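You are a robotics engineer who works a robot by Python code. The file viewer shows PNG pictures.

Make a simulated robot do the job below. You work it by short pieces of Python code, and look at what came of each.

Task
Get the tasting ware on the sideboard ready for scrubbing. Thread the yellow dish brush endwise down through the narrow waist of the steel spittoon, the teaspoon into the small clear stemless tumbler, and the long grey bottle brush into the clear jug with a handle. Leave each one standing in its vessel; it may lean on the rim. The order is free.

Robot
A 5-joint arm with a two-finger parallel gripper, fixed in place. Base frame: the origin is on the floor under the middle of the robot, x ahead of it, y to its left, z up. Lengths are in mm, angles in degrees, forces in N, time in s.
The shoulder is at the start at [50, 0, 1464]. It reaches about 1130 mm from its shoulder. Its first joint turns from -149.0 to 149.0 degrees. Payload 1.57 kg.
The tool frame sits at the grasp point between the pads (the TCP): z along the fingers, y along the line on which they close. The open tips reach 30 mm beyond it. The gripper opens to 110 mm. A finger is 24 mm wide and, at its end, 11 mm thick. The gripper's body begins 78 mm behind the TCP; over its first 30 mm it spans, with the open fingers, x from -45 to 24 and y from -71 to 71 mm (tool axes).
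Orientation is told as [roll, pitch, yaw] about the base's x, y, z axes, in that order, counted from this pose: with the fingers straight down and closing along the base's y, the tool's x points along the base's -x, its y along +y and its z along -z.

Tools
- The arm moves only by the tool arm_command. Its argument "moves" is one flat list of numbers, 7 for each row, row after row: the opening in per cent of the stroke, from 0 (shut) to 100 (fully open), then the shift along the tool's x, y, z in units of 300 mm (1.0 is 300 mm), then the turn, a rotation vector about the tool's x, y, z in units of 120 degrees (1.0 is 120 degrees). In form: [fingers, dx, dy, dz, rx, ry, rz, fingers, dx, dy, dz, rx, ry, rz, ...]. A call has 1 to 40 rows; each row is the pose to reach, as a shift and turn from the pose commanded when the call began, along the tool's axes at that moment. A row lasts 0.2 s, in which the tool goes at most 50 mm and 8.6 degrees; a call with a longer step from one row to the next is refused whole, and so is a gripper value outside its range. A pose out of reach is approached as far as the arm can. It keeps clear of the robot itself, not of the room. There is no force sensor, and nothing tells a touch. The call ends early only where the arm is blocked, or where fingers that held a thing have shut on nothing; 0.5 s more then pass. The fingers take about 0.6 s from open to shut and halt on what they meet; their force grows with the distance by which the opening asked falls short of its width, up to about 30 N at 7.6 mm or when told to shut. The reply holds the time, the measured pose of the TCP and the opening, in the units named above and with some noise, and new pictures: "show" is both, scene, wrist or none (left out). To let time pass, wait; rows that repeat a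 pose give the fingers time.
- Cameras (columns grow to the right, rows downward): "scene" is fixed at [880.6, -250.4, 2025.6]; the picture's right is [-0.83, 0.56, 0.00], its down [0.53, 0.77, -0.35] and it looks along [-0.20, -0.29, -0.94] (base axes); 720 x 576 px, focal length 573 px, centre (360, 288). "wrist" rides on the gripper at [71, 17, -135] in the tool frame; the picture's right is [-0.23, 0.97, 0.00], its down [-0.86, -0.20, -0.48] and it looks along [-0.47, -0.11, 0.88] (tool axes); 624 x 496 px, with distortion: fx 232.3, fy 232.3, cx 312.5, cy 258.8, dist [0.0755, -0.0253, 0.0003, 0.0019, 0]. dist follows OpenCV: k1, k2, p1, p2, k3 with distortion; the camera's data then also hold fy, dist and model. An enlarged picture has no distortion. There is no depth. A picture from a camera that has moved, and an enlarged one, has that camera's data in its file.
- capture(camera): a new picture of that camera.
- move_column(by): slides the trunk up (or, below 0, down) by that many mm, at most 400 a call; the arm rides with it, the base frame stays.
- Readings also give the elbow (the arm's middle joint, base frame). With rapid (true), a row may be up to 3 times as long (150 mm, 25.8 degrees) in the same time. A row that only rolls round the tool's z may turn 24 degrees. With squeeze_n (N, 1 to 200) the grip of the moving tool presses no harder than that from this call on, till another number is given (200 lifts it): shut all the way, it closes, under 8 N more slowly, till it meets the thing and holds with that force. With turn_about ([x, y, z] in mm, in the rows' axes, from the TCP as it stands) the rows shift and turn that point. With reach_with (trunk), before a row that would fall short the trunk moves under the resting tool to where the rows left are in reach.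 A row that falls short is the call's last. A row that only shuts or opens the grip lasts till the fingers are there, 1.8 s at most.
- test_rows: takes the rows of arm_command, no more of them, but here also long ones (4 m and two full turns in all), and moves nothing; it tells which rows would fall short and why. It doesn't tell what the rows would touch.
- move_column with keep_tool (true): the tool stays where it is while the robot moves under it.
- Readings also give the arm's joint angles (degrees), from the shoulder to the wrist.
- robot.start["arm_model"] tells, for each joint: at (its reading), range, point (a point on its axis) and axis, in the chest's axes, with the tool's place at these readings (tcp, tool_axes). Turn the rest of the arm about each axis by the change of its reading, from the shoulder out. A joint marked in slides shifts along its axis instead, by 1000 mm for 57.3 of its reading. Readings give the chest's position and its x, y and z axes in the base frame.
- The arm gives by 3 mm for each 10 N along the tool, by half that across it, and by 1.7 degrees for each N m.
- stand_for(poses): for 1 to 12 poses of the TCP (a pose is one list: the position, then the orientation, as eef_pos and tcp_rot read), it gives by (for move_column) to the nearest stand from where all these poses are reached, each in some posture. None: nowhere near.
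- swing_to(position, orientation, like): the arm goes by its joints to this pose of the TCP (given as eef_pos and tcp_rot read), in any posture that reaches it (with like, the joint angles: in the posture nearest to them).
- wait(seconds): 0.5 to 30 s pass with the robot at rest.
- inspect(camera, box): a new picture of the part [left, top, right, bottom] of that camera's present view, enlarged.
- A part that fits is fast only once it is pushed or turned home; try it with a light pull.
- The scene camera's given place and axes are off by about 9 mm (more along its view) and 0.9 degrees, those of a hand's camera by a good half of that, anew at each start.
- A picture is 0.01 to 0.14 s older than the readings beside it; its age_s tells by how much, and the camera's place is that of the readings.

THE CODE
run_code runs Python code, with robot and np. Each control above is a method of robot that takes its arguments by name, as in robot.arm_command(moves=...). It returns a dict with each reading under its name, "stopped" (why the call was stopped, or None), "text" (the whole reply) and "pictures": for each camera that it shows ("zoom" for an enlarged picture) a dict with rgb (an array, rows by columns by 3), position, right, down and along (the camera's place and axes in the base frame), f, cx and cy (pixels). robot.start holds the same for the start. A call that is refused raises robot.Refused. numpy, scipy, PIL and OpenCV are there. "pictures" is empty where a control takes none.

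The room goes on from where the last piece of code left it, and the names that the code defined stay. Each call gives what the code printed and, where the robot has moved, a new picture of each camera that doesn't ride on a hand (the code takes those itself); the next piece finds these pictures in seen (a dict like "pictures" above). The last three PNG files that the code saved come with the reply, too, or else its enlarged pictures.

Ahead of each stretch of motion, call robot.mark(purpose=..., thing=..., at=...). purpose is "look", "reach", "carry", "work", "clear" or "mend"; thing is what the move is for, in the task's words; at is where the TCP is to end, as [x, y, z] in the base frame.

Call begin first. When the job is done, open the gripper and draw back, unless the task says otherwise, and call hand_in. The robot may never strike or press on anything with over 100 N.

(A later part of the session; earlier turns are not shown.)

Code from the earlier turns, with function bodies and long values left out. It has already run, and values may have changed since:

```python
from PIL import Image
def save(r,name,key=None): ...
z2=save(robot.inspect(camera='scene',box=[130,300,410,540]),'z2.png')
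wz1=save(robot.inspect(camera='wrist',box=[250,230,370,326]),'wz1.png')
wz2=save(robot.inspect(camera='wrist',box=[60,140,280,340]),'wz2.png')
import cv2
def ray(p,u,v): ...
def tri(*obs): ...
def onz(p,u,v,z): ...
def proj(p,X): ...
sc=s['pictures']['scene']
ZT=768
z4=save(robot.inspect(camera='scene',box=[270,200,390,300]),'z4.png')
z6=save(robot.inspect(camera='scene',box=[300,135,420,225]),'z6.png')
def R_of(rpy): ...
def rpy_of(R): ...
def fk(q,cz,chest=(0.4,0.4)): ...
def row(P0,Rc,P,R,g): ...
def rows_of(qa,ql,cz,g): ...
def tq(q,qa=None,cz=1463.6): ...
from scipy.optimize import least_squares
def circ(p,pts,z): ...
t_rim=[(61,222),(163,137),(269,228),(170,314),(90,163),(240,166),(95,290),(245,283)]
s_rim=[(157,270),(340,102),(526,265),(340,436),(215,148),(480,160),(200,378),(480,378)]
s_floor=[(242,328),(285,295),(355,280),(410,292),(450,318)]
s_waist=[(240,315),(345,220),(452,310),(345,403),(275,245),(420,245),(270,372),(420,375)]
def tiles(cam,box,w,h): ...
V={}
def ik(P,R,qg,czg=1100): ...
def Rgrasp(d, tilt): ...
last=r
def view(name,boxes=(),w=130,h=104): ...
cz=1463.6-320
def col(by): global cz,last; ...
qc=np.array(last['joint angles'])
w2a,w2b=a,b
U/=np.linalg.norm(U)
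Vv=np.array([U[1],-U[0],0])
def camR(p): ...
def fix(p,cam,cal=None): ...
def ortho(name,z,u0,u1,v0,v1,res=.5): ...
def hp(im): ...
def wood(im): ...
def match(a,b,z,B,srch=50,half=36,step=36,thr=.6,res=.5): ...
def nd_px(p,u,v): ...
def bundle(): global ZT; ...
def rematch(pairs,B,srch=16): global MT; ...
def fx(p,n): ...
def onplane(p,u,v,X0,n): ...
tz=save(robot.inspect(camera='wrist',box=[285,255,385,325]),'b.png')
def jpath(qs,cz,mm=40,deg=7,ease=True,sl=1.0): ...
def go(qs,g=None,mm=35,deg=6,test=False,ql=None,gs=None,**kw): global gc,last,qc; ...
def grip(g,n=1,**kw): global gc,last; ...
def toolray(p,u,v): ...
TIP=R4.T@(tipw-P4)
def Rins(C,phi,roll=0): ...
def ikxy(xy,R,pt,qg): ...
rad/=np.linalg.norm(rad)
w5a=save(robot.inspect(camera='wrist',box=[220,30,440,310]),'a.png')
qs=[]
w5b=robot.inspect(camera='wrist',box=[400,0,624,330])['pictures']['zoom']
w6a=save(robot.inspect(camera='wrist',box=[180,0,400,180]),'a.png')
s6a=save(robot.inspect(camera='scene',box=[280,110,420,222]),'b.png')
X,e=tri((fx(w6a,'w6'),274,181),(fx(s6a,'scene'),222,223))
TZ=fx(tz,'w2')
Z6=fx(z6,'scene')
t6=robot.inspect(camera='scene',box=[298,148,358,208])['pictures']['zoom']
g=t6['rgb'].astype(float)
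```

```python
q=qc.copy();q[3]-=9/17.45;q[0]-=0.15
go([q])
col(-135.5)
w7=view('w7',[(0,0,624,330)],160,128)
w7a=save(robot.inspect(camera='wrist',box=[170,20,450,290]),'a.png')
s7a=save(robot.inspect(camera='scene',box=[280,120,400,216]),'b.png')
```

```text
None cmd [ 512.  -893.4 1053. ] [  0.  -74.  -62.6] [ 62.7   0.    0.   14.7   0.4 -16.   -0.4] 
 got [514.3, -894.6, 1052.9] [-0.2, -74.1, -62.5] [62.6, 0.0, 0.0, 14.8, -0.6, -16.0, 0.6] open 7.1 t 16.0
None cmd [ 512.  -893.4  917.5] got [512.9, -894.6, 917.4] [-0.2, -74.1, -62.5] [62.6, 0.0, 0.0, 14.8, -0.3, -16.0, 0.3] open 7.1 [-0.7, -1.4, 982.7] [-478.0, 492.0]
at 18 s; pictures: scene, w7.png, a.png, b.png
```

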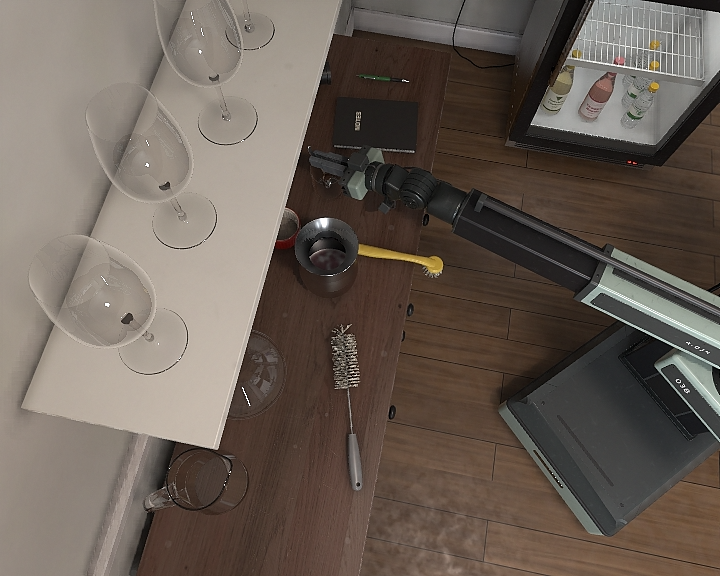

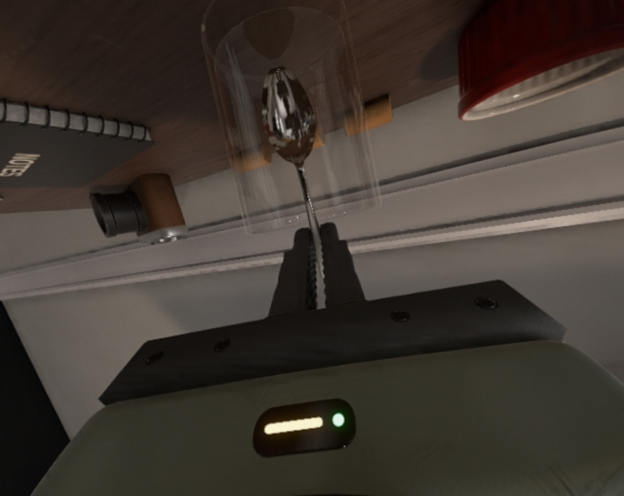

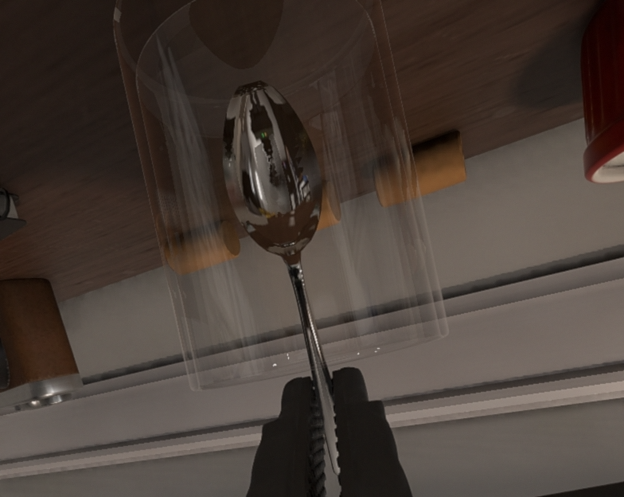

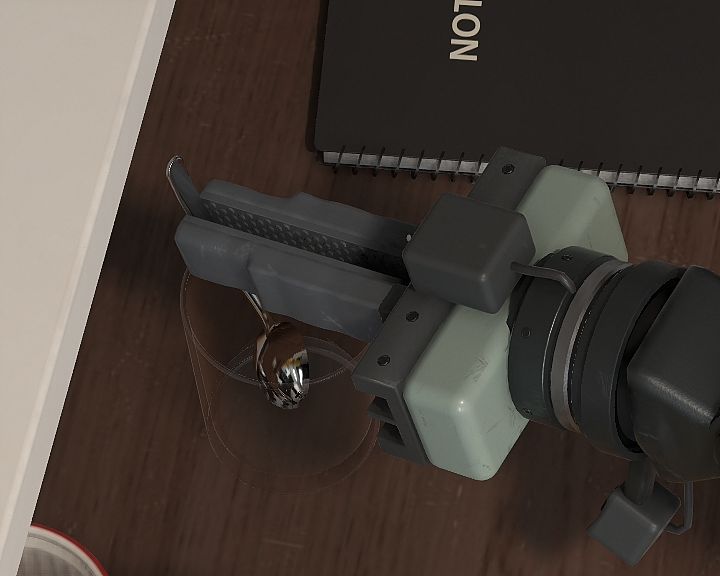

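```python
robot.mark(purpose='clear',thing='teaspoon',at=[float(x) for x in last['eef_pos']])
grip(30)
w8=view('w8')
s8a=save(robot.inspect(camera='scene',box=[280,120,400,216]),'a.png')
hb=save(robot.inspect(camera='scene',box=[400,240,460,288]),'b.png')
```

```text
None [513.0, -894.6, 917.3] [-0.2, -74.0, -62.5] open 33.2 t 18.6
at 19 s; pictures: scene, w8.png, a.png, b.png
```

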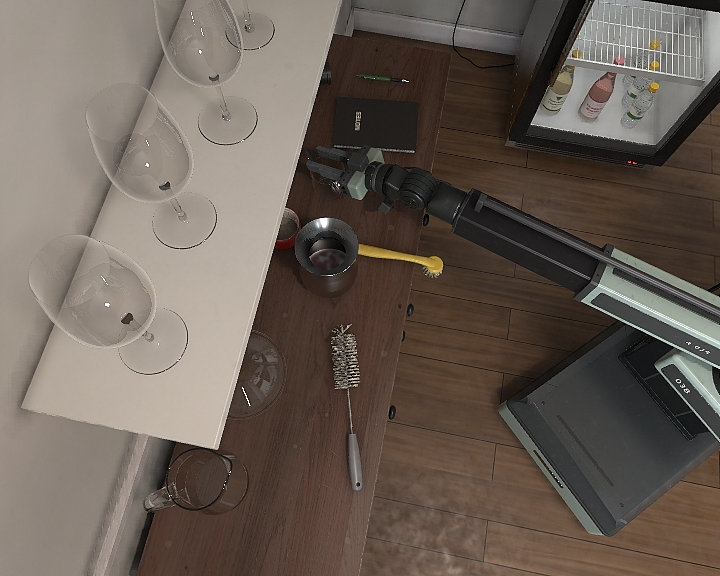

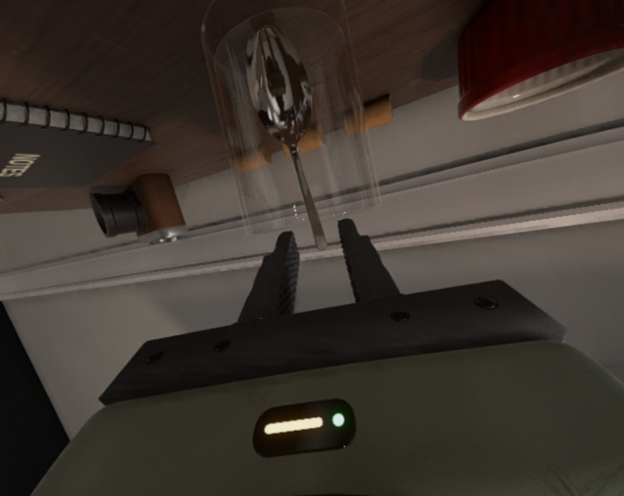

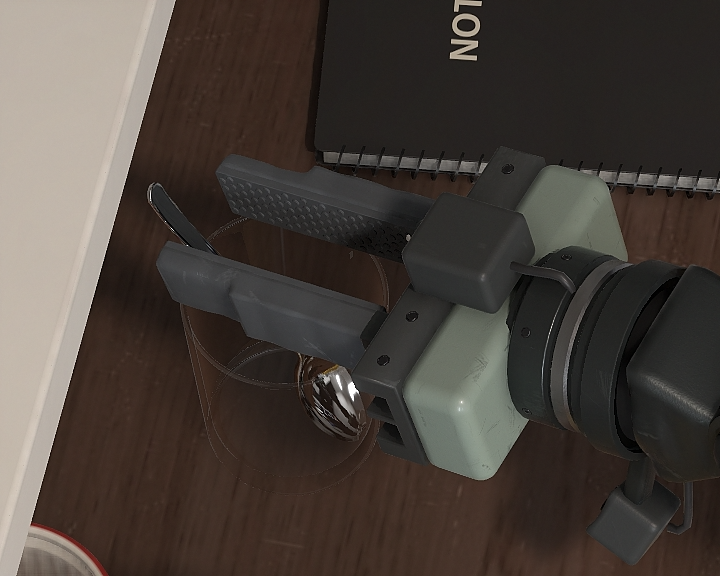

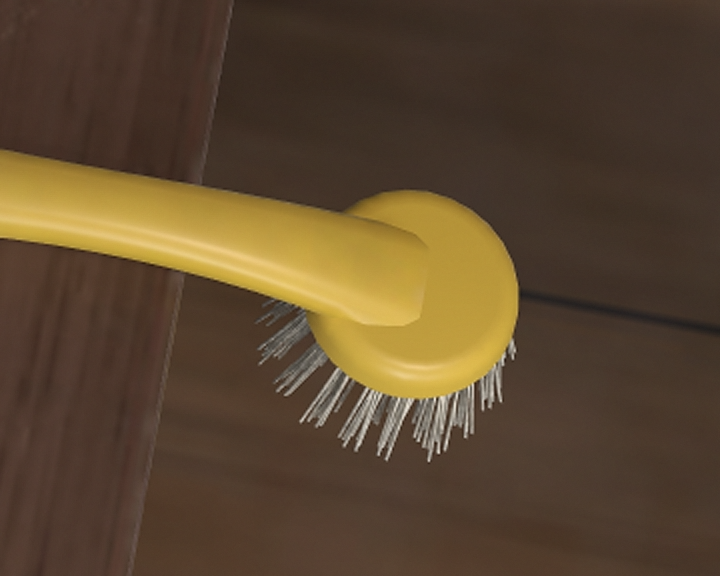

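```python
HB=fx(hb,'scene');WZ1=fx(wz1,'w0');B2=fx(w2b,'w2');A5=fx(w5a,'w5');Z4=fx(z4,'scene')
hole,e=tri((B2,307,416),(A5,592,347));print('hole',hole,e)
H0,e=tri((HB,415,280),(WZ1,506,219));print('head top',H0,e)
db=(H0-hole)*[1,1,0];db/=np.linalg.norm(db);nb=np.array([db[1],-db[0],0]);print(db*100,nb*100)
def yel(im):
    f=im.astype(float)+1;return (f[...,1]/f[...,2]>1.7)&(f[...,0]>55)&(f[...,0]/f[...,1]<1.6)
def hit(n,X):
    out=np.full(len(X),-1)
    for t in V[n]['tiles']:
        if 'ym' not in t: t['ym']=yel(t['rgb'])
        uv=proj(fx(t,n),X).astype(int);H,W=t['ym'].shape
        ok=(uv[:,0]>1)&(uv[:,0]<W-1)&(uv[:,1]>1)&(uv[:,1]<H-1)
        out[ok]=t['ym'][uv[ok,1],uv[ok,0]]
    return out
ys=np.arange(-30,30,.2)
for a in range(20,240,15):
    X=H0*[1,1,0]-db*a+[0,0,808]+ys[:,None]*nb;rowsA=[];txt=''
    for n in ('scene','w0','w2','w3'):
        h=hit(n,X);i=np.where(h==1)[0]
        if len(i)<40 or (h==-1).any(): continue
        o=V[n]['pose'][0];k=((o-X[150])@nb)/(o[2]-808)
        c=(ys[i[0]]+ys[i[-1]])/2;w=ys[i[-1]]-ys[i[0]]
        rowsA.append((k,c));txt+=f' {n} k={k:.2f} c={c:.1f} w={w:.1f}'
    if len(rowsA)>1:
        A=np.array(rowsA);m=np.polyfit(A[:,0],A[:,1],1);print(a,'y %.1f z %.1f'%(m[1],808-m[0]),txt)
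bs=[(258,322),(260,362),(277,394),(301,422),(343,446),(386,460),(429,461),(470,436),(500,402),(516,350)]
bw=[(452,222),(451,205),(455,187),(466,174),(478,165),(490,161),(505,160),(520,166),(535,177)]
for z in (775,770,765,760,755): print(z,circ(HB,bs,z),circ(WZ1,bw,z))
print('disc',circ(HB,[(415,190),(480,215),(518,285),(350,210)],H0[2]))
for h in (130,135,140,145): print('sp',h,circ(Z4,s_rim,ZT+h))
print('floor',circ(Z4,s_floor,ZT+2))
for h in (90,100,110): print('waist',h,circ(Z4,s_waist,ZT+h))
```

```text
hole [ 554.2 -733.9  832.6] [0.2, 0.2]
head top [ 409.2 -588.1  794.4] [1.2, 1.2]
[-70.5  70.9  -0. ] [70.9 70.5  0. ]
20 y 3.1 z 798.7  scene k=0.46 c=7.4 w=27.6 w0 k=-0.48 c=-1.3 w=22.2
35 y 2.4 z 804.3  scene k=0.46 c=4.0 w=21.2 w0 k=-0.48 c=1.1 w=20.2 w2 k=-0.65 c=-0.4 w=19.6
50 y 2.5 z 807.0  scene k=0.46 c=2.9 w=17.8 w0 k=-0.48 c=2.2 w=18.8 w2 k=-0.65 c=1.6 w=18.8
65 y 3.4 z 807.8  scene k=0.46 c=3.4 w=18.0 w0 k=-0.48 c=3.6 w=18.4 w2 k=-0.65 c=2.9 w=18.6
80 y 3.6 z 808.3  scene k=0.46 c=3.5 w=18.6 w0 k=-0.48 c=3.9 w=19.0 w2 k=-0.65 c=3.7 w=19.4
95 y 3.9 z 808.4  scene k=0.46 c=3.7 w=19.4 w0 k=-0.48 c=4.4 w=20.8 w2 k=-0.65 c=4.0 w=21.2
110 y 4.5 z 807.9  scene k=0.46 c=4.5 w=22.6 w0 k=-0.48 c=4.8 w=23.2 w2 k=-0.65 c=4.2 w=23.2
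125 y 4.9 z 807.7  scene k=0.46 c=5.0 w=25.2 w0 k=-0.48 c=5.1 w=25.4 w2 k=-0.65 c=4.5 w=25.8
140 y 4.0 z 806.4  scene k=0.46 c=5.7 w=25.8 w0 k=-0.48 c=-2.4 w=11.6 w2 k=-0.65 c=5.1 w=27.4 w3 k=-0.70 c=5.4 w=27.2
155 y 6.1 z 808.4  scene k=0.46 c=5.9 w=26.6 w2 k=-0.65 c=6.0 w=28.4 w3 k=-0.70 c=6.6 w=27.6
170 y 6.5 z 809.7  scene k=0.46 c=5.7 w=26.6 w2 k=-0.65 c=7.3 w=28.2 w3 k=-0.70 c=8.0 w=27.6
185 y 7.8 z 809.9  w2 k=-0.65 c=9.0 w=28.0 w3 k=-0.70 c=9.1 w=28.6
200 y 4.2 z 817.5  w2 k=-0.65 c=10.3 w=27.0 w3 k=-0.70 c=10.8 w=27.6
215 y 8.3 z 817.5  w2 k=-0.65 c=14.4 w=30.8 w3 k=-0.70 c=14.9 w=29.8
230 y 11.4 z 819.3  w2 k=-0.65 c=18.8 w=22.0 w3 k=-0.70 c=19.4 w=20.8
775 (array([ 414.4, -587.2,   25.5]), np.float64(1.1664210567936344)) (array([ 409.2, -589.7,   26.6]), np.float64(1.0873720846291057))
770 (array([ 412.6, -588.5,   25.6]), np.float64(1.1710879488214587)) (array([ 412.2, -589.6,   26.9]), np.float64(1.09663351327832))
765 (array([ 410.8, -589.9,   25.7]), np.float64(1.1757548410032612)) (array([ 415.3, -589.4,   27.1]), np.float64(1.105894941629714))
760 (array([ 409. , -591.2,   25.8]), np.float64(1.1804217332659057)) (array([ 418.3, -589.3,   27.3]), np.float64(1.1151563696988447))
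755 (array([ 407.2, -592.5,   25.9]), np.float64(1.1850886255692181)) (array([ 421.4, -589.2,   27.5]), np.float64(1.124417798596081))
disc (array([ 409.8, -588.5,   19.9]), np.float64(0.11123419072109897))
sp 130 (array([ 625.3, -709.9,   67.1]), np.float64(0.5667467957794656))
sp 135 (array([ 626.4, -707.8,   66.8]), np.float64(0.5641589819603468))
sp 140 (array([ 627.5, -705.7,   66.5]), np.float64(0.5615711687409828))
sp 145 (array([ 628.6, -703.6,   66.2]), np.float64(0.5589833553819545))
floor (array([ 628.1, -708.9,   55.9]), np.float64(0.09566366551077721))
waist 90 (array([ 624.7, -710. ,   38.6]), np.float64(1.4909749088610198))
waist 100 (array([ 626.9, -706. ,   38.2]), np.float64(1.4778389152542815))
waist 110 (array([ 629. , -702. ,   37.9]), np.float64(1.4647029208527158))
at 19 s; pictures: none, as the robot has not moved
```

```python
A0=H0*[1,1,0]+nb*1.5;dB=db-nb*0.03;dB/=np.linalg.norm(dB);nB=np.array([dB[1],-dB[0],0])
SP=np.array([627,-707.,0]);TUM=np.array([511,-888.,0])
def boxpts(x,y,z,st=6):
    g=[np.linspace(a,b,max(2,int(abs(b-a)/st)+1)) for a,b in (x,y,z)]
    X=np.stack(np.meshgrid(*g,indexing='ij'),-1);m=np.ones(X.shape[:3],bool);m[1:-1,1:-1,1:-1]=False;return X[m]
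def gpts(op):
    h=op/2
    return np.concatenate([boxpts((-12,12),(h,h+11),(0,30)),boxpts((-12,12),(-h-11,-h),(0,30)),boxpts((-13,13),(h,h+17),(-78,0)),boxpts((-13,13),(-h-17,-h),(-78,0)),
      boxpts((-24,24),(-62,62),(-130,-78)),boxpts((-45,-24),(-20,20),(-118,-78)),boxpts((-36,36),(-36,36),(-275,-130),12),boxpts((55,90),(0,35),(-160,-120))])
CYL={'spit':(SP,69,938),'tumb':(TUM,41,892),'spoon':(TUM+rad*55,15,915)}
def clear(X):
    out={}
    for k,(c,r,zt) in CYL.items():
        dr=np.linalg.norm(X[:,:2]-c[:2],axis=1)-r;dz=X[:,2]-zt
        out[k]=round(float(np.where((dr<0)&(dz<0),np.maximum(dr,dz),np.hypot(np.maximum(dr,0),np.maximum(dz,0))).min()))
    out['top']=round(float(X[:,2].min()-ZT),1);return out
def chk(q,c,op,extra=None):
    P,R=fk(q,c);X=gpts(op)
    if extra is not None: X=np.concatenate([X,extra])
    return clear(P+X@R.T)
G=A0-dB*146;G[2]=803.4
Rg=Rgrasp(dB,12);Pg=G-Rg[:,2]*30
qg,czg=ik(Pg,Rg,[55,0,0,15,0,-78,-10]);print(Pg,qg,czg)
for dz in (0,20,45): print(dz,chk(qg,czg+dz,44))
czh=czg+45
qs=[]
for t in np.linspace(0,1,17)[1:]:
    q=qc+(qg-qc)*t;q[3]-=3.0*np.sin(np.pi*t);q[0]=qc[0]+(qg[0]-qc[0])*t**1.3
    qs.append(q);print(q,fk(q,czh)[0],chk(q,czh,44))
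print(czh-cz)
```

```text
[ 511.7 -683.1  832.7] [ 56.8   0.    0.   14.7   2.8 -78.3 -13.6] 1065.3707490276495
0 {'spit': 15, 'tumb': 120, 'spoon': 198, 'top': 1.3}
20 {'spit': 15, 'tumb': 125, 'spoon': 199, 'top': 21.3}
45 {'spit': 18, 'tumb': 128, 'spoon': 203, 'top': 46.3}
[ 62.6   0.    0.   14.1   0.6 -19.9  -1.3] [ 507.8 -878.4 1029.6] {'spit': 101, 'tumb': 116, 'spoon': 98, 'top': 185.8}
[ 62.3   0.    0.   13.6   0.7 -23.8  -2.1] [ 504.4 -862.2 1014.6] {'spit': 99, 'tumb': 99, 'spoon': 89, 'top': 180.3}
[ 62.    0.    0.   13.1   0.9 -27.7  -2.9] [ 501.4 -845.6 1000. ] {'spit': 89, 'tumb': 83, 'spoon': 86, 'top': 174.8}
[ 61.7   0.    0.   12.6   1.  -31.6  -3.7] [ 498.8 -828.8  985.9] {'spit': 77, 'tumb': 69, 'spoon': 90, 'top': 159.1}
[ 61.4   0.    0.   12.2   1.2 -35.5  -4.5] [ 496.7 -812.3  972.5] {'spit': 63, 'tumb': 56, 'spoon': 96, 'top': 144.2}
[ 61.1   0.    0.   11.9   1.3 -39.4  -5.4] [ 495.1 -796.4  959.6] {'spit': 53, 'tumb': 50, 'spoon': 102, 'top': 130.1}
[ 60.7   0.    0.   11.8   1.5 -43.3  -6.2] [ 494.1 -781.2  947.5] {'spit': 45, 'tumb': 52, 'spoon': 111, 'top': 116.8}
[ 60.3   0.    0.   11.7   1.6 -47.2  -7. ] [ 493.7 -767.   936.1] {'spit': 37, 'tumb': 53, 'spoon': 123, 'top': 104.5}
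[ 59.9   0.    0.   11.8   1.8 -51.1  -7.8] [ 494.1 -753.7  925.5] {'spit': 31, 'tumb': 58, 'spoon': 135, 'top': 93.2}
[ 59.5   0.    0.   11.9   1.9 -55.   -8.7] [ 495.1 -741.5  915.8] {'spit': 27, 'tumb': 67, 'spoon': 147, 'top': 83.0}
[ 59.1   0.    0.   12.2   2.1 -58.8  -9.5] [ 496.8 -730.3  907. ] {'spit': 23, 'tumb': 78, 'spoon': 157, 'top': 73.9}
[ 58.6   0.    0.   12.6   2.2 -62.7 -10.3] [ 499.1 -719.9  899.1] {'spit': 19, 'tumb': 88, 'spoon': 168, 'top': 65.9}
[ 58.2   0.    0.   13.    2.4 -66.6 -11.1] [ 501.9 -710.2  892.2] {'spit': 17, 'tumb': 98, 'spoon': 177, 'top': 59.1}
[ 57.7   0.    0.   13.5   2.5 -70.5 -12. ] [ 505.  -701.   886.4] {'spit': 16, 'tumb': 108, 'spoon': 186, 'top': 53.6}
[ 57.3   0.    0.   14.1   2.7 -74.4 -12.8] [ 508.4 -692.   881.5] {'spit': 16, 'tumb': 118, 'spoon': 196, 'top': 49.3}
[ 56.8   0.    0.   14.7   2.8 -78.3 -13.6] [ 511.7 -683.1  877.7] {'spit': 18, 'tumb': 128, 'spoon': 203, 'top': 46.3}
127.47074902764962
at 19 s; pictures: none, as the robot has not moved
```

```python
P_=fk(qc,czh)[0]
robot.mark(purpose='clear',thing='teaspoon',at=[float(x) for x in P_])
col(czh-cz)
qs=[]
for t in np.linspace(0,1,17)[1:]:
    q=qc+(qg-qc)*t;q[3]-=3.2*np.sin(np.pi*t**1.25);q[0]=qc[0]+(qg[0]-qc[0])*t**1.3
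    qs.append(q)
print([min(chk(q,cz,44).values()) for q in qs])
robot.mark(purpose='reach',thing='yellow dish brush',at=[float(x) for x in Pg])
go(qs,g=40)
w9=view('w9',[(0,0,624,330)],160,128)
w9a=save(robot.inspect(camera='wrist',box=[170,0,470,320]),'a.png')
s9a=save(robot.inspect(camera='scene',box=[280,150,460,300]),'b.png')
```

```text
None cmd [ 512.  -893.4 1045. ] got [511.3, -895.6, 1043.6] [-0.1, -74.0, -62.5] [62.7, 0.0, 0.0, 14.8, -0.1, -16.1, 0.0] open 33.2 [1.4, -0.0, 1111.6] [-606.0, 364.0]
[97, 86, 81, 68, 55, 48, 45, 37, 32, 29, 26, 23, 21, 20, 19, 18]
None cmd [ 511.7 -683.1  877.7] [  0.  -12.  -43.5] [ 56.8   0.    0.   14.7   2.8 -78.3 -13.6] 
 got [511.5, -685.4, 879.0] [0.1, -12.0, -43.3] [56.9, 0.0, 0.0, 14.8, 3.0, -78.2, -13.8] open 43.9 t 23.5
at 24 s; pictures: scene, w9.png, a.png, b.png
```

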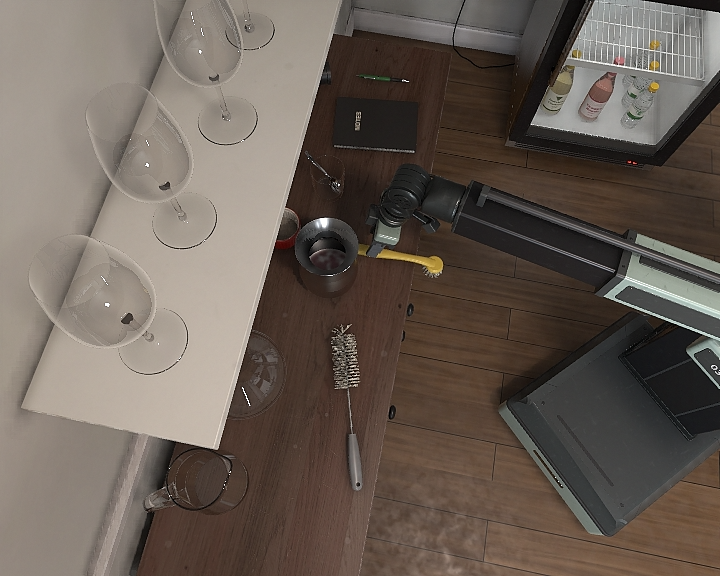

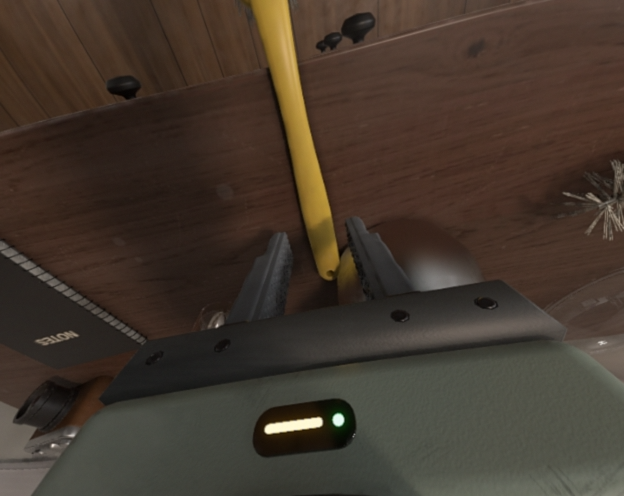

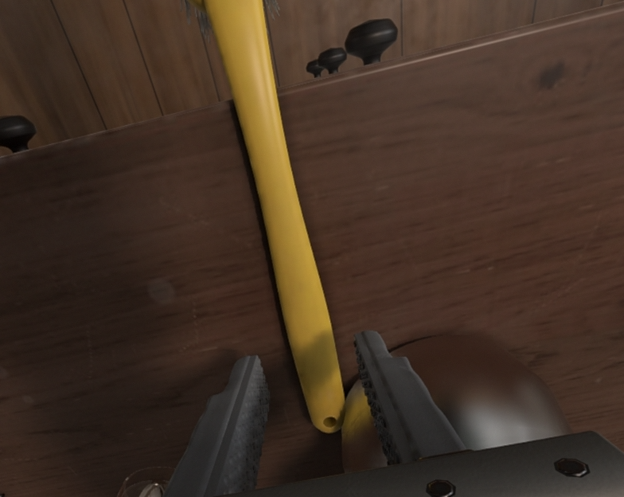

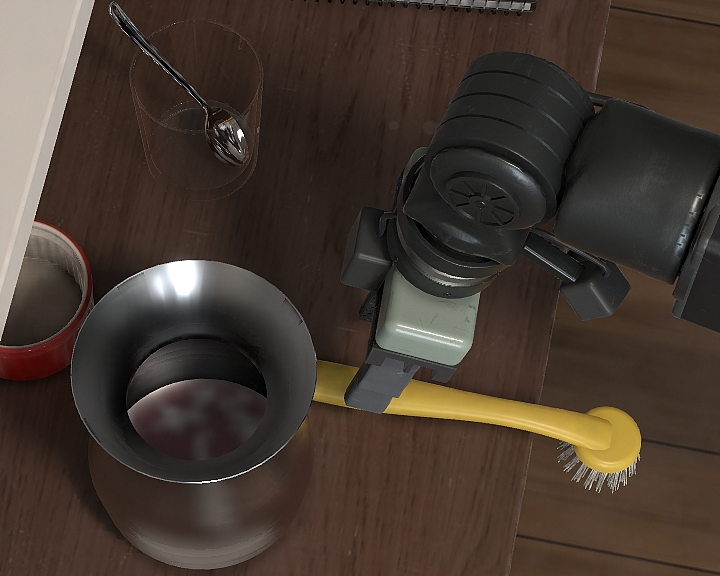

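```python
rematch([('scene','w9'),('w3','w9'),('w2','w9')],(-450,250,740,1050))
XB=bundle()
A9=fx(w9a,'w9');P9,R9=V['w9']['P'],V['w9']['R']
ym=yel(w9a['rgb'])
for v in range(20,400,40):
    i=np.where(ym[v,:345])[0];a_,b_=onz(A9,i[0],v,808.3),onz(A9,i[-1]+1,v,808.3);print(v,R9.T@((a_+b_)/2-P9),round(abs((R9.T@(a_-b_))[1]),1))
print('end',onz(A9,329,433,808),R9.T@(onz(A9,329,433,808)-P9))
sp9=save(robot.inspect(camera='wrist',box=[320,195,500,320]),'a.png')
from PIL import ImageDraw
def draw(p,circles,name,pts=(),gain=1.3):
    im=Image.fromarray(np.clip(p['rgb']*gain,0,255).astype(np.uint8));D=ImageDraw.Draw(im)
    for c,r in circles:
        t=np.linspace(0,2*np.pi,90);X=np.array(c)+r*np.stack([np.cos(t),np.sin(t),0*t],1)
        for u,v in proj(p,X): D.ellipse([u-1,v-1,u+1,v+1],fill=(0,255,0))
    for u,v in (proj(p,pts) if len(pts) else []): D.ellipse([u-1.5,v-1.5,u+1.5,v+1.5],fill=(255,0,0))
    im.save(name)
cs=[((627,-707,800),57),((627,-707,835),68),((627,-707,897),38.5),((627,-707,937),66.6)]
draw(fx(sp9,'w9'),cs,'a.png');draw(fx(z4,'scene'),cs,'b.png');draw(fx(w5b,'w5'),cs,'c.png')
```

```text
scene w9 130 (array([-0.5, -0.3,  0. ]), array([0.4, 0.4, 0. ]))
w3 w9 42 (array([-0.3,  0.7,  0. ]), array([0.4, 0.5, 0. ]))
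w2 w9 64 (array([ 0.1, -0.1,  0. ]), array([0.3, 0.3, 0. ]))
ZT 799.8523827913075 1.142071697375848 
scene [  9.25 -11.69   5.52   0.59   0.64  -0.63] [2.22 1.38 2.43 0.05 0.07 0.11] 
wrist [-4.3   2.    0.52  0.67 -0.07 -0.24] [0.37 0.33 1.08 0.05 0.08 0.1 ] 
med res 0.07333033560327107
w0 [ 0.29  0.17 -0.05 -0.04  0.02 -0.01]
w1 [-0.16  0.17  0.1  -0.01  0.03  0.02]
w2 [-0.14 -0.69  0.23  0.04 -0.03 -0.1 ]
w3 [-0.06  0.45 -0.11  0.02 -0.02  0.04]
w6 [ 0.  0. -0. -0.  0.  0.]
w7 [-0.  0. -0. -0. -0. -0.]
w9 [ 0.18 -0.06 -0.16 -0.04  0.    0.05]
20 [128.7   2.   44.9] 19.2
60 [118.2   1.8  47.2] 18.1
100 [106.5   1.9  49.6] 17.9
140 [93.5  1.9 52.4] 16.9
180 [78.9  1.9 55.5] 17.5
220 [62.5  1.7 59. ] 18.6
260 [43.7  1.7 63. ] 21.4
300 [22.3  1.4 67.5] 24.0
340 [-2.6  1.1 72.8] 25.9
380 [-31.7   0.7  79. ] 25.7
end [ 579.4 -752.7  808. ] [-78.7  -2.6  89.3]
at 24 s; pictures: a.png, b.png, c.png
```

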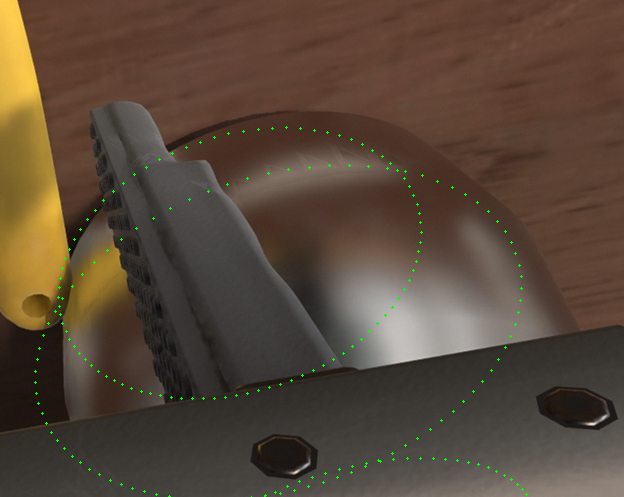

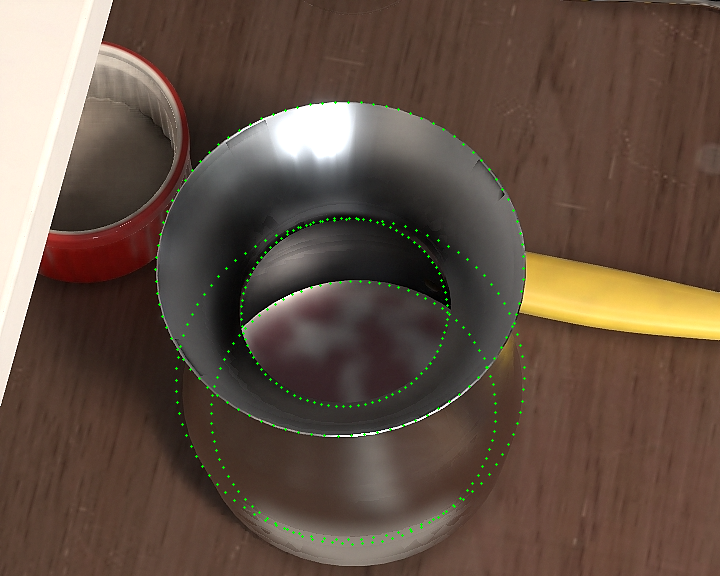

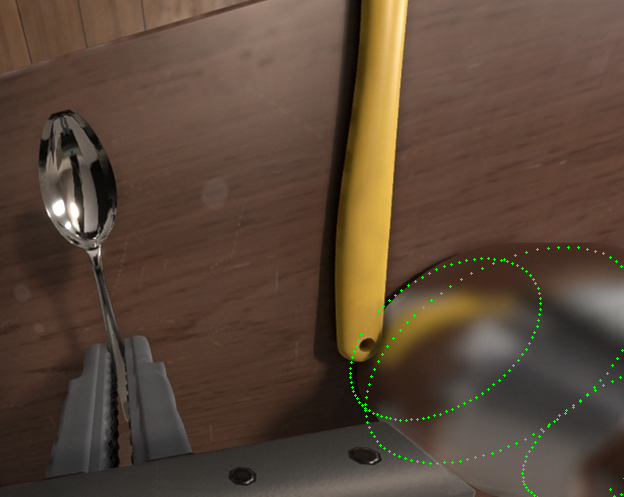

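```python
S9=fx(sp9,'w9');Z4=fx(z4,'scene');B5=fx(w5b,'w5')
b9=[(170,148),(215,125),(260,114),(310,110),(360,115),(400,127)];b4=[(265,530),(300,555),(355,566),(410,555),(445,533)]
for z in (800,803,806):
    X=np.array([onz(S9,u,v,z)[:2] for u,v in b9]+[onz(Z4,u,v,z)[:2] for u,v in b4])
    r=least_squares(lambda a:np.linalg.norm(X-a[:2],axis=1)-a[2],[630,-700,55]);print(z,r.x,r.fun)
def tangents(p,l,r_):
    o,a=ray(p,*l);_,b=ray(p,*r_);a=a[:2]/np.linalg.norm(a[:2]);b=b[:2]/np.linalg.norm(b[:2]);m=(a+b)/np.linalg.norm(a+b);return o[:2],m,np.sin(np.arccos(a@m))
for h in (145,150,155,160,165): print('sp',h,circ(Z4,s_rim,ZT+h))
for h in (3,10,20): print('floor',h,circ(Z4,s_floor,ZT+h))
for h in (110,120,130): print('waist',h,circ(Z4,s_waist,ZT+h))
c=circ(Z4,s_rim,ZT+155)[0]
cs=[((c[0],c[1],801),58),((c[0],c[1],835),67),((c[0],c[1],914),38),((c[0],c[1],955),c[2])]
draw(S9,cs,'a.png');draw(Z4,cs,'b.png');draw(fx(w2b,'w2'),cs,'c.png')
```

```text
800 [ 629.2 -699.6   58. ] [ 0.2  0.5 -0.2 -0.5 -0.1  0.9 -0.9  0.7  0.8 -0.  -1.4]
803 [ 628.4 -700.4   59.9] [ 0.   0.6  0.  -0.3 -0.2  0.5 -1.1  0.9  1.1  0.1 -1.6]
806 [ 627.7 -701.3   61.8] [-0.1  0.7  0.2 -0.2 -0.2  0.1 -1.3  1.   1.4  0.3 -1.7]
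sp 145 (array([ 628.4, -703.5,   66.1]), np.float64(0.5579251371338074))
sp 150 (array([ 629.5, -701.4,   65.8]), np.float64(0.5553412593282303))
sp 155 (array([ 630.6, -699.4,   65.5]), np.float64(0.5527573817089007))
sp 160 (array([ 631.7, -697.3,   65.2]), np.float64(0.550173503988546))
sp 165 (array([ 632.8, -695.2,   64.9]), np.float64(0.5475896267380875))
floor 3 (array([ 628. , -708.4,   55.8]), np.float64(0.09547611858241112))
floor 10 (array([ 629.4, -705.8,   55.5]), np.float64(0.09492903472766301))
floor 20 (array([ 631.4, -702.1,   55. ]), np.float64(0.09414748620967828))
waist 110 (array([ 628.8, -701.9,   37.9]), np.float64(1.464538668127524))
waist 120 (array([ 630.9, -697.9,   37.5]), np.float64(1.4513994040247695))
waist 130 (array([ 633. , -693.9,   37.2]), np.float64(1.4382601402580164))
at 24 s; pictures: a.png, b.png, c.png
```

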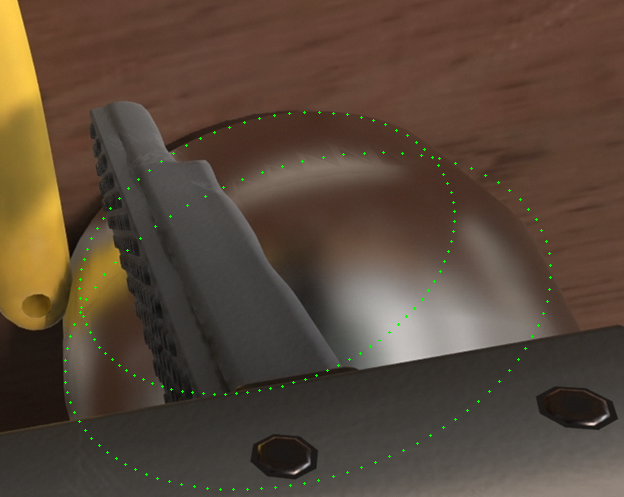

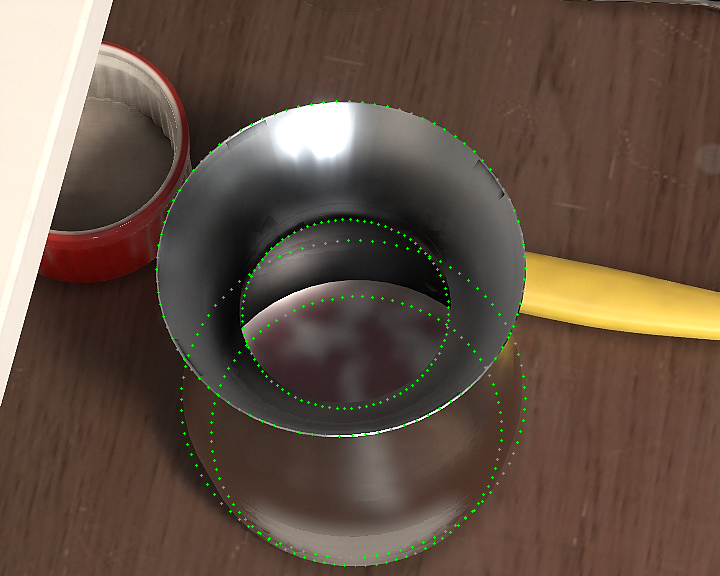

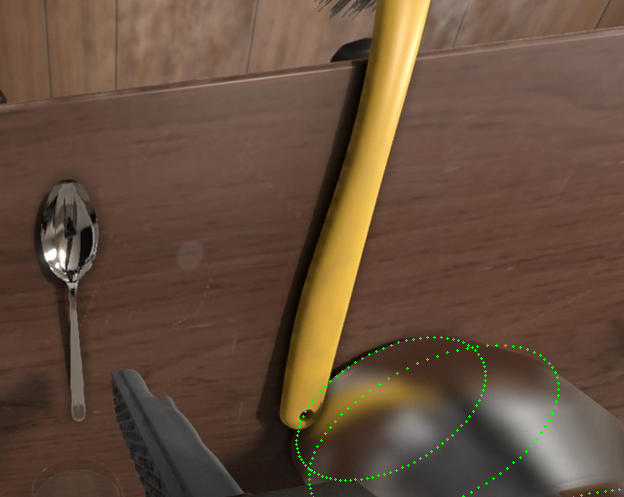

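```python
zf=robot.inspect(camera='scene',box=[303,230,353,270])['pictures']['zoom'];ZF=fx(zf,'scene')
g=cv2.GaussianBlur(zf['rgb'].astype(np.float32).mean(2),(0,0),1.5);pts=[]
for u in range(125,590,12):
    v0=int(proj(ZF,[[628,-708.4,803]])[0][1]);cu=proj(ZF,[[628,-708.4,803]])[0][0]
    guess=np.interp(u,[(a/6+270-303)*14.4 for a,b in s_floor],[(b/6+202-230)*14.4 for a,b in s_floor])
    seg=np.diff(g[int(guess)-30:int(guess)+20,u]);pts.append((u+.5,int(guess)-30+np.argmax(seg)+1))
for h in (2,10,20,25): print(h,circ(ZF,pts,ZT+h))
SP=np.array([629.7,-699.8,0])
for h in (2,6,10,15,20,25,30):
    X=np.array([onz(ZF,u,v,ZT+h) for u,v in pts]);rr_=np.linalg.norm((X-SP)[:,:2],axis=1);print(h,rr_.mean().round(1),rr_.std().round(2),rr_[::6])
draw(ZF,[],'a.png',pts=[onz(ZF,u,v,803) for u,v in pts],gain=2.0)
CYL['spit']=(SP,66.5,954)
for a,tl in ((152,12),(156,12),(160,12),(160,14),(164,15)):
    G=A0-dB*a;G[2]=803.6;Rg=Rgrasp(dB,tl);Pg=G-Rg[:,2]*30;q_,c_=ik(Pg,Rg,qc);print(a,tl,[chk(q_,c_+dz,38) for dz in (0,25,45)])
```

```text
2 (array([ 628.9, -702.6,   61.4]), np.float64(0.11812526307742388))
10 (array([ 630.4, -699.7,   61. ]), np.float64(0.11735233594851024))
20 (array([ 632.4, -696. ,   60.5]), np.float64(0.11638617702330833))
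25 (array([ 633.4, -694.2,   60.3]), np.float64(0.11590309749933425))
2 64.1 0.28 [64.1 64.2 64.4 64.2 64.2 64.  63.6]
6 62.3 0.23 [62.5 62.4 62.6 62.3 62.4 62.2 62. ]
10 60.6 0.22 [61.  60.7 60.7 60.5 60.6 60.5 60.4]
15 58.4 0.27 [59.1 58.6 58.5 58.2 58.3 58.3 58.4]
20 56.3 0.38 [57.3 56.5 56.2 55.9 56.  56.1 56.5]
25 54.1 0.51 [55.4 54.4 53.9 53.5 53.7 54.  54.5]
30 52.0 0.67 [53.7 52.3 51.7 51.2 51.4 51.8 52.6]
152 12 [{'spit': 14, 'tumb': 115, 'spoon': 193, 'top': 1.3}, {'spit': 14, 'tumb': 123, 'spoon': 194, 'top': 26.3}, {'spit': 16, 'tumb': 125, 'spoon': 198, 'top': 46.3}]
156 12 [{'spit': 10, 'tumb': 112, 'spoon': 189, 'top': 1.3}, {'spit': 10, 'tumb': 120, 'spoon': 191, 'top': 26.3}, {'spit': 13, 'tumb': 122, 'spoon': 194, 'top': 46.3}]
160 12 [{'spit': 7, 'tumb': 109, 'spoon': 186, 'top': 1.3}, {'spit': 7, 'tumb': 117, 'spoon': 187, 'top': 26.3}, {'spit': 9, 'tumb': 119, 'spoon': 191, 'top': 46.3}]
160 14 [{'spit': 9, 'tumb': 112, 'spoon': 189, 'top': 0.8}, {'spit': 9, 'tumb': 119, 'spoon': 191, 'top': 25.8}, {'spit': 9, 'tumb': 120, 'spoon': 194, 'top': 45.8}]
164 15 [{'spit': 6, 'tumb': 110, 'spoon': 187, 'top': 0.6}, {'spit': 6, 'tumb': 118, 'spoon': 189, 'top': 25.6}, {'spit': 6, 'tumb': 118, 'spoon': 193, 'top': 45.6}]
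at 24 s; pictures: a.png
```

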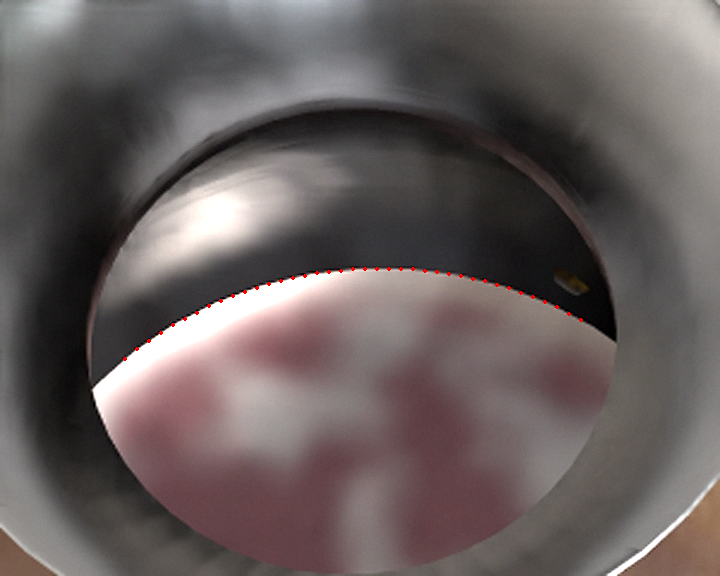

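```python
G=A0-dB*154;G[2]=803.8;Rg=Rgrasp(dB,12);Pg=G-Rg[:,2]*30+Rg[:,1]*1.0
qg,czg=ik(Pg,Rg,qc)
robot.mark(purpose='reach',thing='yellow dish brush',at=[float(x) for x in Pg])
if go([qg],g=36):
    col(czg-cz)
    if not last['stopped']: grip(0)
w10=view('w10')
w10a=save(robot.inspect(camera='wrist',box=[170,0,470,320]),'a.png')
s10a=save(robot.inspect(camera='scene',box=[280,170,460,310]),'b.png')
```

```text
None cmd [ 518.2 -687.9  877.7] [  0.  -12.  -43.5] [ 56.6   0.    0.   15.1   2.8 -78.3 -13.4] 
 got [519.6, -689.6, 878.0] [0.1, -12.0, -43.4] [56.6, 0.0, 0.0, 15.2, 2.9, -78.3, -13.5] open 38.9 t 24.5
None cmd [ 518.2 -687.9  833.1] got [519.2, -690.2, 832.8] [0.1, -12.1, -43.4] [56.6, 0.0, 0.0, 15.2, 2.9, -78.3, -13.5] open 38.9 [-0.4, 0.0, 1065.1] [-561.0, 409.0]
None [519.2, -690.2, 832.8] [0.1, -12.0, -43.4] open 24.1 t 26.3
at 26 s; pictures: scene, w10.png, a.png, b.png
```

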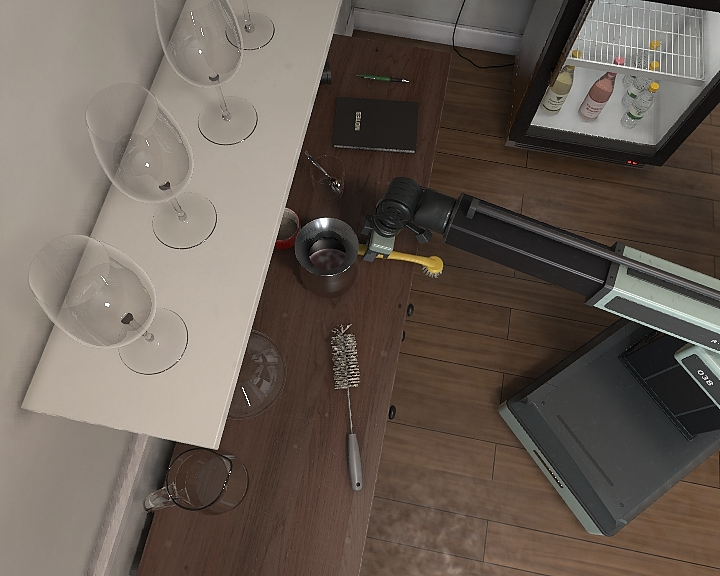

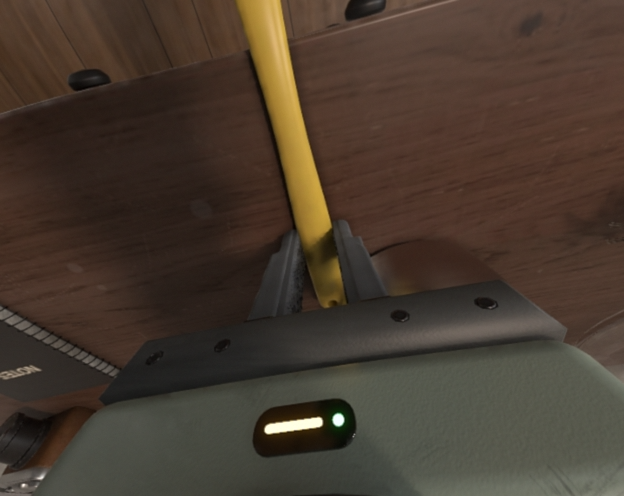

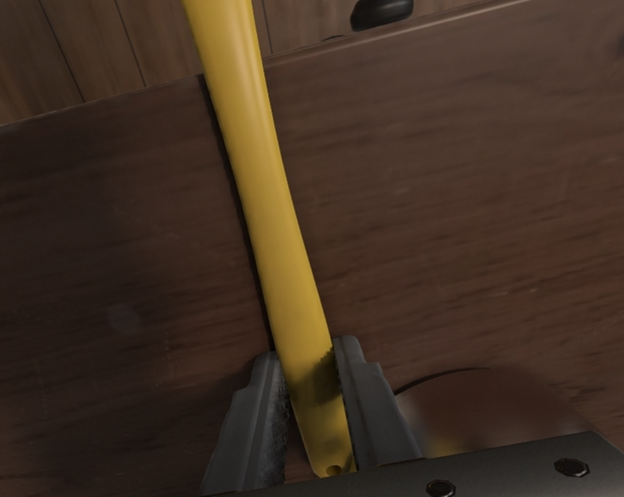

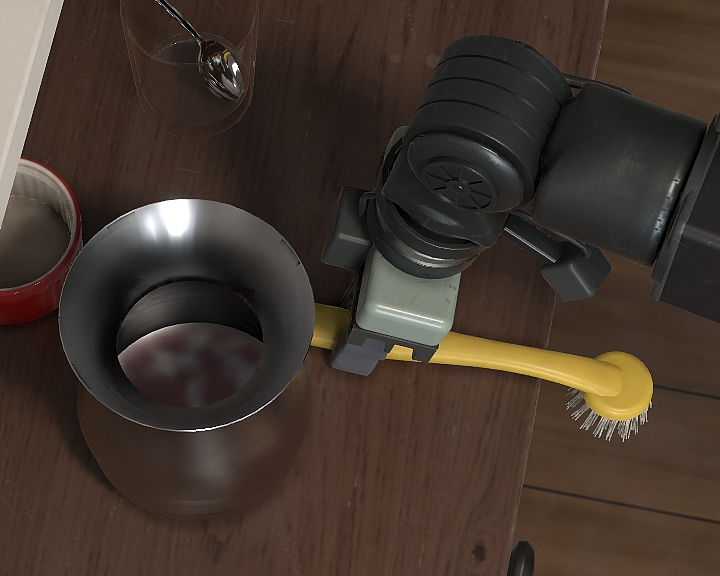

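```python
WZ2=fx(wz2,'w0');Z2=fx(z2,'scene');SC=fx(sc,'scene')
print('baseboard foot v',[round(onz(WZ2,u,v,0)@Vv) for u,v in ((40,5),(135,55))], 'back edge',onz(Z2,133,340,ZT)@Vv)
P10,R10=V['w10']['P'],V['w10']['R'];S10=fx(s10a,'scene')
print('disc now',circ(S10,[(618,351),(642,360),(653,384),(598,357)],794.4))
A10=fx(w10a,'w10');ym=yel(w10a['rgb'])
for v in range(10,340,60):
    i=np.where(ym[v,:340])[0];a_,b_=onz(A10,i[0],v,808.3),onz(A10,i[-1]+1,v,808.3);print(v,R10.T@((a_+b_)/2-P10))
t=np.linspace(0,2*np.pi,24,endpoint=False);ring=np.stack([np.cos(t),np.sin(t),0*t],1)
Hc=np.array([409.8,-588.5,0])
BW=[Hc+[0,0,794]+20*ring,Hc+[0,0,786]+20*ring,np.array([412,-589,769.5])+26.3*ring]
for a,zc,ry in [(8,798,9),(20,801,9),(35,804.5,9),(50,807,8.5),(65,808,8.5),(80,808,8.5),(100,808,9.5),(120,808,11),(150,808,12.5),(180,808,13),(205,808,12),(222,808,11),(233,808,5)]:
    BW.append(A0-dB*a+[0,0,zc]+np.outer(np.cos(t),nB)*ry+np.outer(np.sin(t),[0,0,8.5]))
BT=(np.concatenate(BW)-P10)@R10
from scipy.optimize import minimize
for up in (4,6,8,10):
    Rf=Rins(SP,-up);X=BT[:24*9]@Rf.T
    r=minimize(lambda c:np.linalg.norm(X[:,:2]-c,axis=1).max(),X[:,:2].mean(0),method='Nelder-Mead')
    Pf=np.array([*(SP[:2]-r.x),810-X[:,2].min()]);qf,czf=ik(Pf,Rf,[50,0,0,8,0,up,0]);print(up,r.fun,Pf,qf,czf,chk(qf,czf,24),chk(qf,czf,50))
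```

```text
baseboard foot v [1194, 1191] back edge 1171.7712001170653
disc now (array([ 408.9, -588.7,   19.7]), np.float64(0.04023302209165891))
10 [117.8  -1.4   0. ]
70 [105.7  -1.4   2.6]
130 [91.7 -1.5  5.6]
190 [75.  -1.5  9.1]
250 [54.9 -1.1 13.4]
310 [30.5 -1.5 18.6]
4 28.348573148699494 [ 609.7 -675.4  990.8] [50.4  0.   0.   6.9 -0.6  4.   0.6] 974.0466203427686 {'spit': 21, 'tumb': 183, 'spoon': 230, 'top': 90.1} {'spit': 22, 'tumb': 173, 'spoon': 220, 'top': 90.1}
6 28.867563066505834 [ 607.1 -672.3  989.4] [50.4  0.   0.   6.7 -0.4  6.   0.4] 964.3172288871407 {'spit': 19, 'tumb': 184, 'spoon': 232, 'top': 83.3} {'spit': 19, 'tumb': 174, 'spoon': 222, 'top': 83.3}
8 29.405665528771785 [ 604.5 -669.2  987.7] [50.4  0.   0.   6.5 -0.3  8.   0.3] 954.3995943130716 {'spit': 17, 'tumb': 185, 'spoon': 234, 'top': 76.5} {'spit': 17, 'tumb': 175, 'spoon': 223, 'top': 76.5}
10 30.110302347804833 [ 602.1 -666.3  985.8] [50.4  0.   0.   6.4 -0.2 10.   0.2] 944.305842070458 {'spit': 15, 'tumb': 186, 'spoon': 235, 'top': 69.6} {'spit': 15, 'tumb': 176, 'spoon': 225, 'top': 69.6}
at 26 s; pictures: none, as the robot has not moved
```

```python
up=7;Rf=Rins(SP,-up);X=BT[:24*9]@Rf.T
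r=minimize(lambda c:np.linalg.norm(X[:,:2]-c,axis=1).max(),X[:,:2].mean(0),method='Nelder-Mead')
Pf=np.array([*(SP[:2]-r.x),810-X[:,2].min()]);qf,czf=ik(Pf,Rf,[50,0,0,8,0,up,0])
robot.mark(purpose='carry',thing='yellow dish brush',at=[float(x) for x in Pf])
Pc,Rc=fk(qc,cz);q1,c1=ik(Pc-U*14-Vv*12,Rc,qc);print(q1,c1-cz,[chk(q1,cz+dz,24,BT) for dz in (0,70)])
if go([q1],mm=10): col(70)
w11=view('w11')
w11a=save(robot.inspect(camera='wrist',box=[170,0,470,320]),'a.png')
s11a=save(robot.inspect(camera='scene',box=[280,170,460,310]),'b.png')
```

```text
[ 57.8   0.    0.   14.6   3.  -78.4 -14.6] -0.001629876004471953 [{'spit': 10, 'tumb': 104, 'spoon': 173, 'top': -30.1}, {'spit': 10, 'tumb': 104, 'spoon': 173, 'top': 39.9}]
None cmd [ 499.9 -689.2  833.1] [ -0.  -12.  -43.5] [ 57.8   0.    0.   14.6   3.  -78.4 -14.6] 
 got [501.6, -690.8, 832.5] [0.1, -12.2, -43.4] [57.8, 0.0, 0.0, 14.7, 3.2, -78.2, -14.7] open 24.1 t 27.2
None cmd [ 499.9 -689.2  903.1] got [500.8, -691.3, 903.5] [0.1, -12.0, -43.4] [57.7, 0.0, 0.0, 14.7, 3.0, -78.4, -14.7] open 24.1 [0.2, -1.0, 1136.7] [-631.0, 339.0]
at 29 s; pictures: scene, w11.png, a.png, b.png
```

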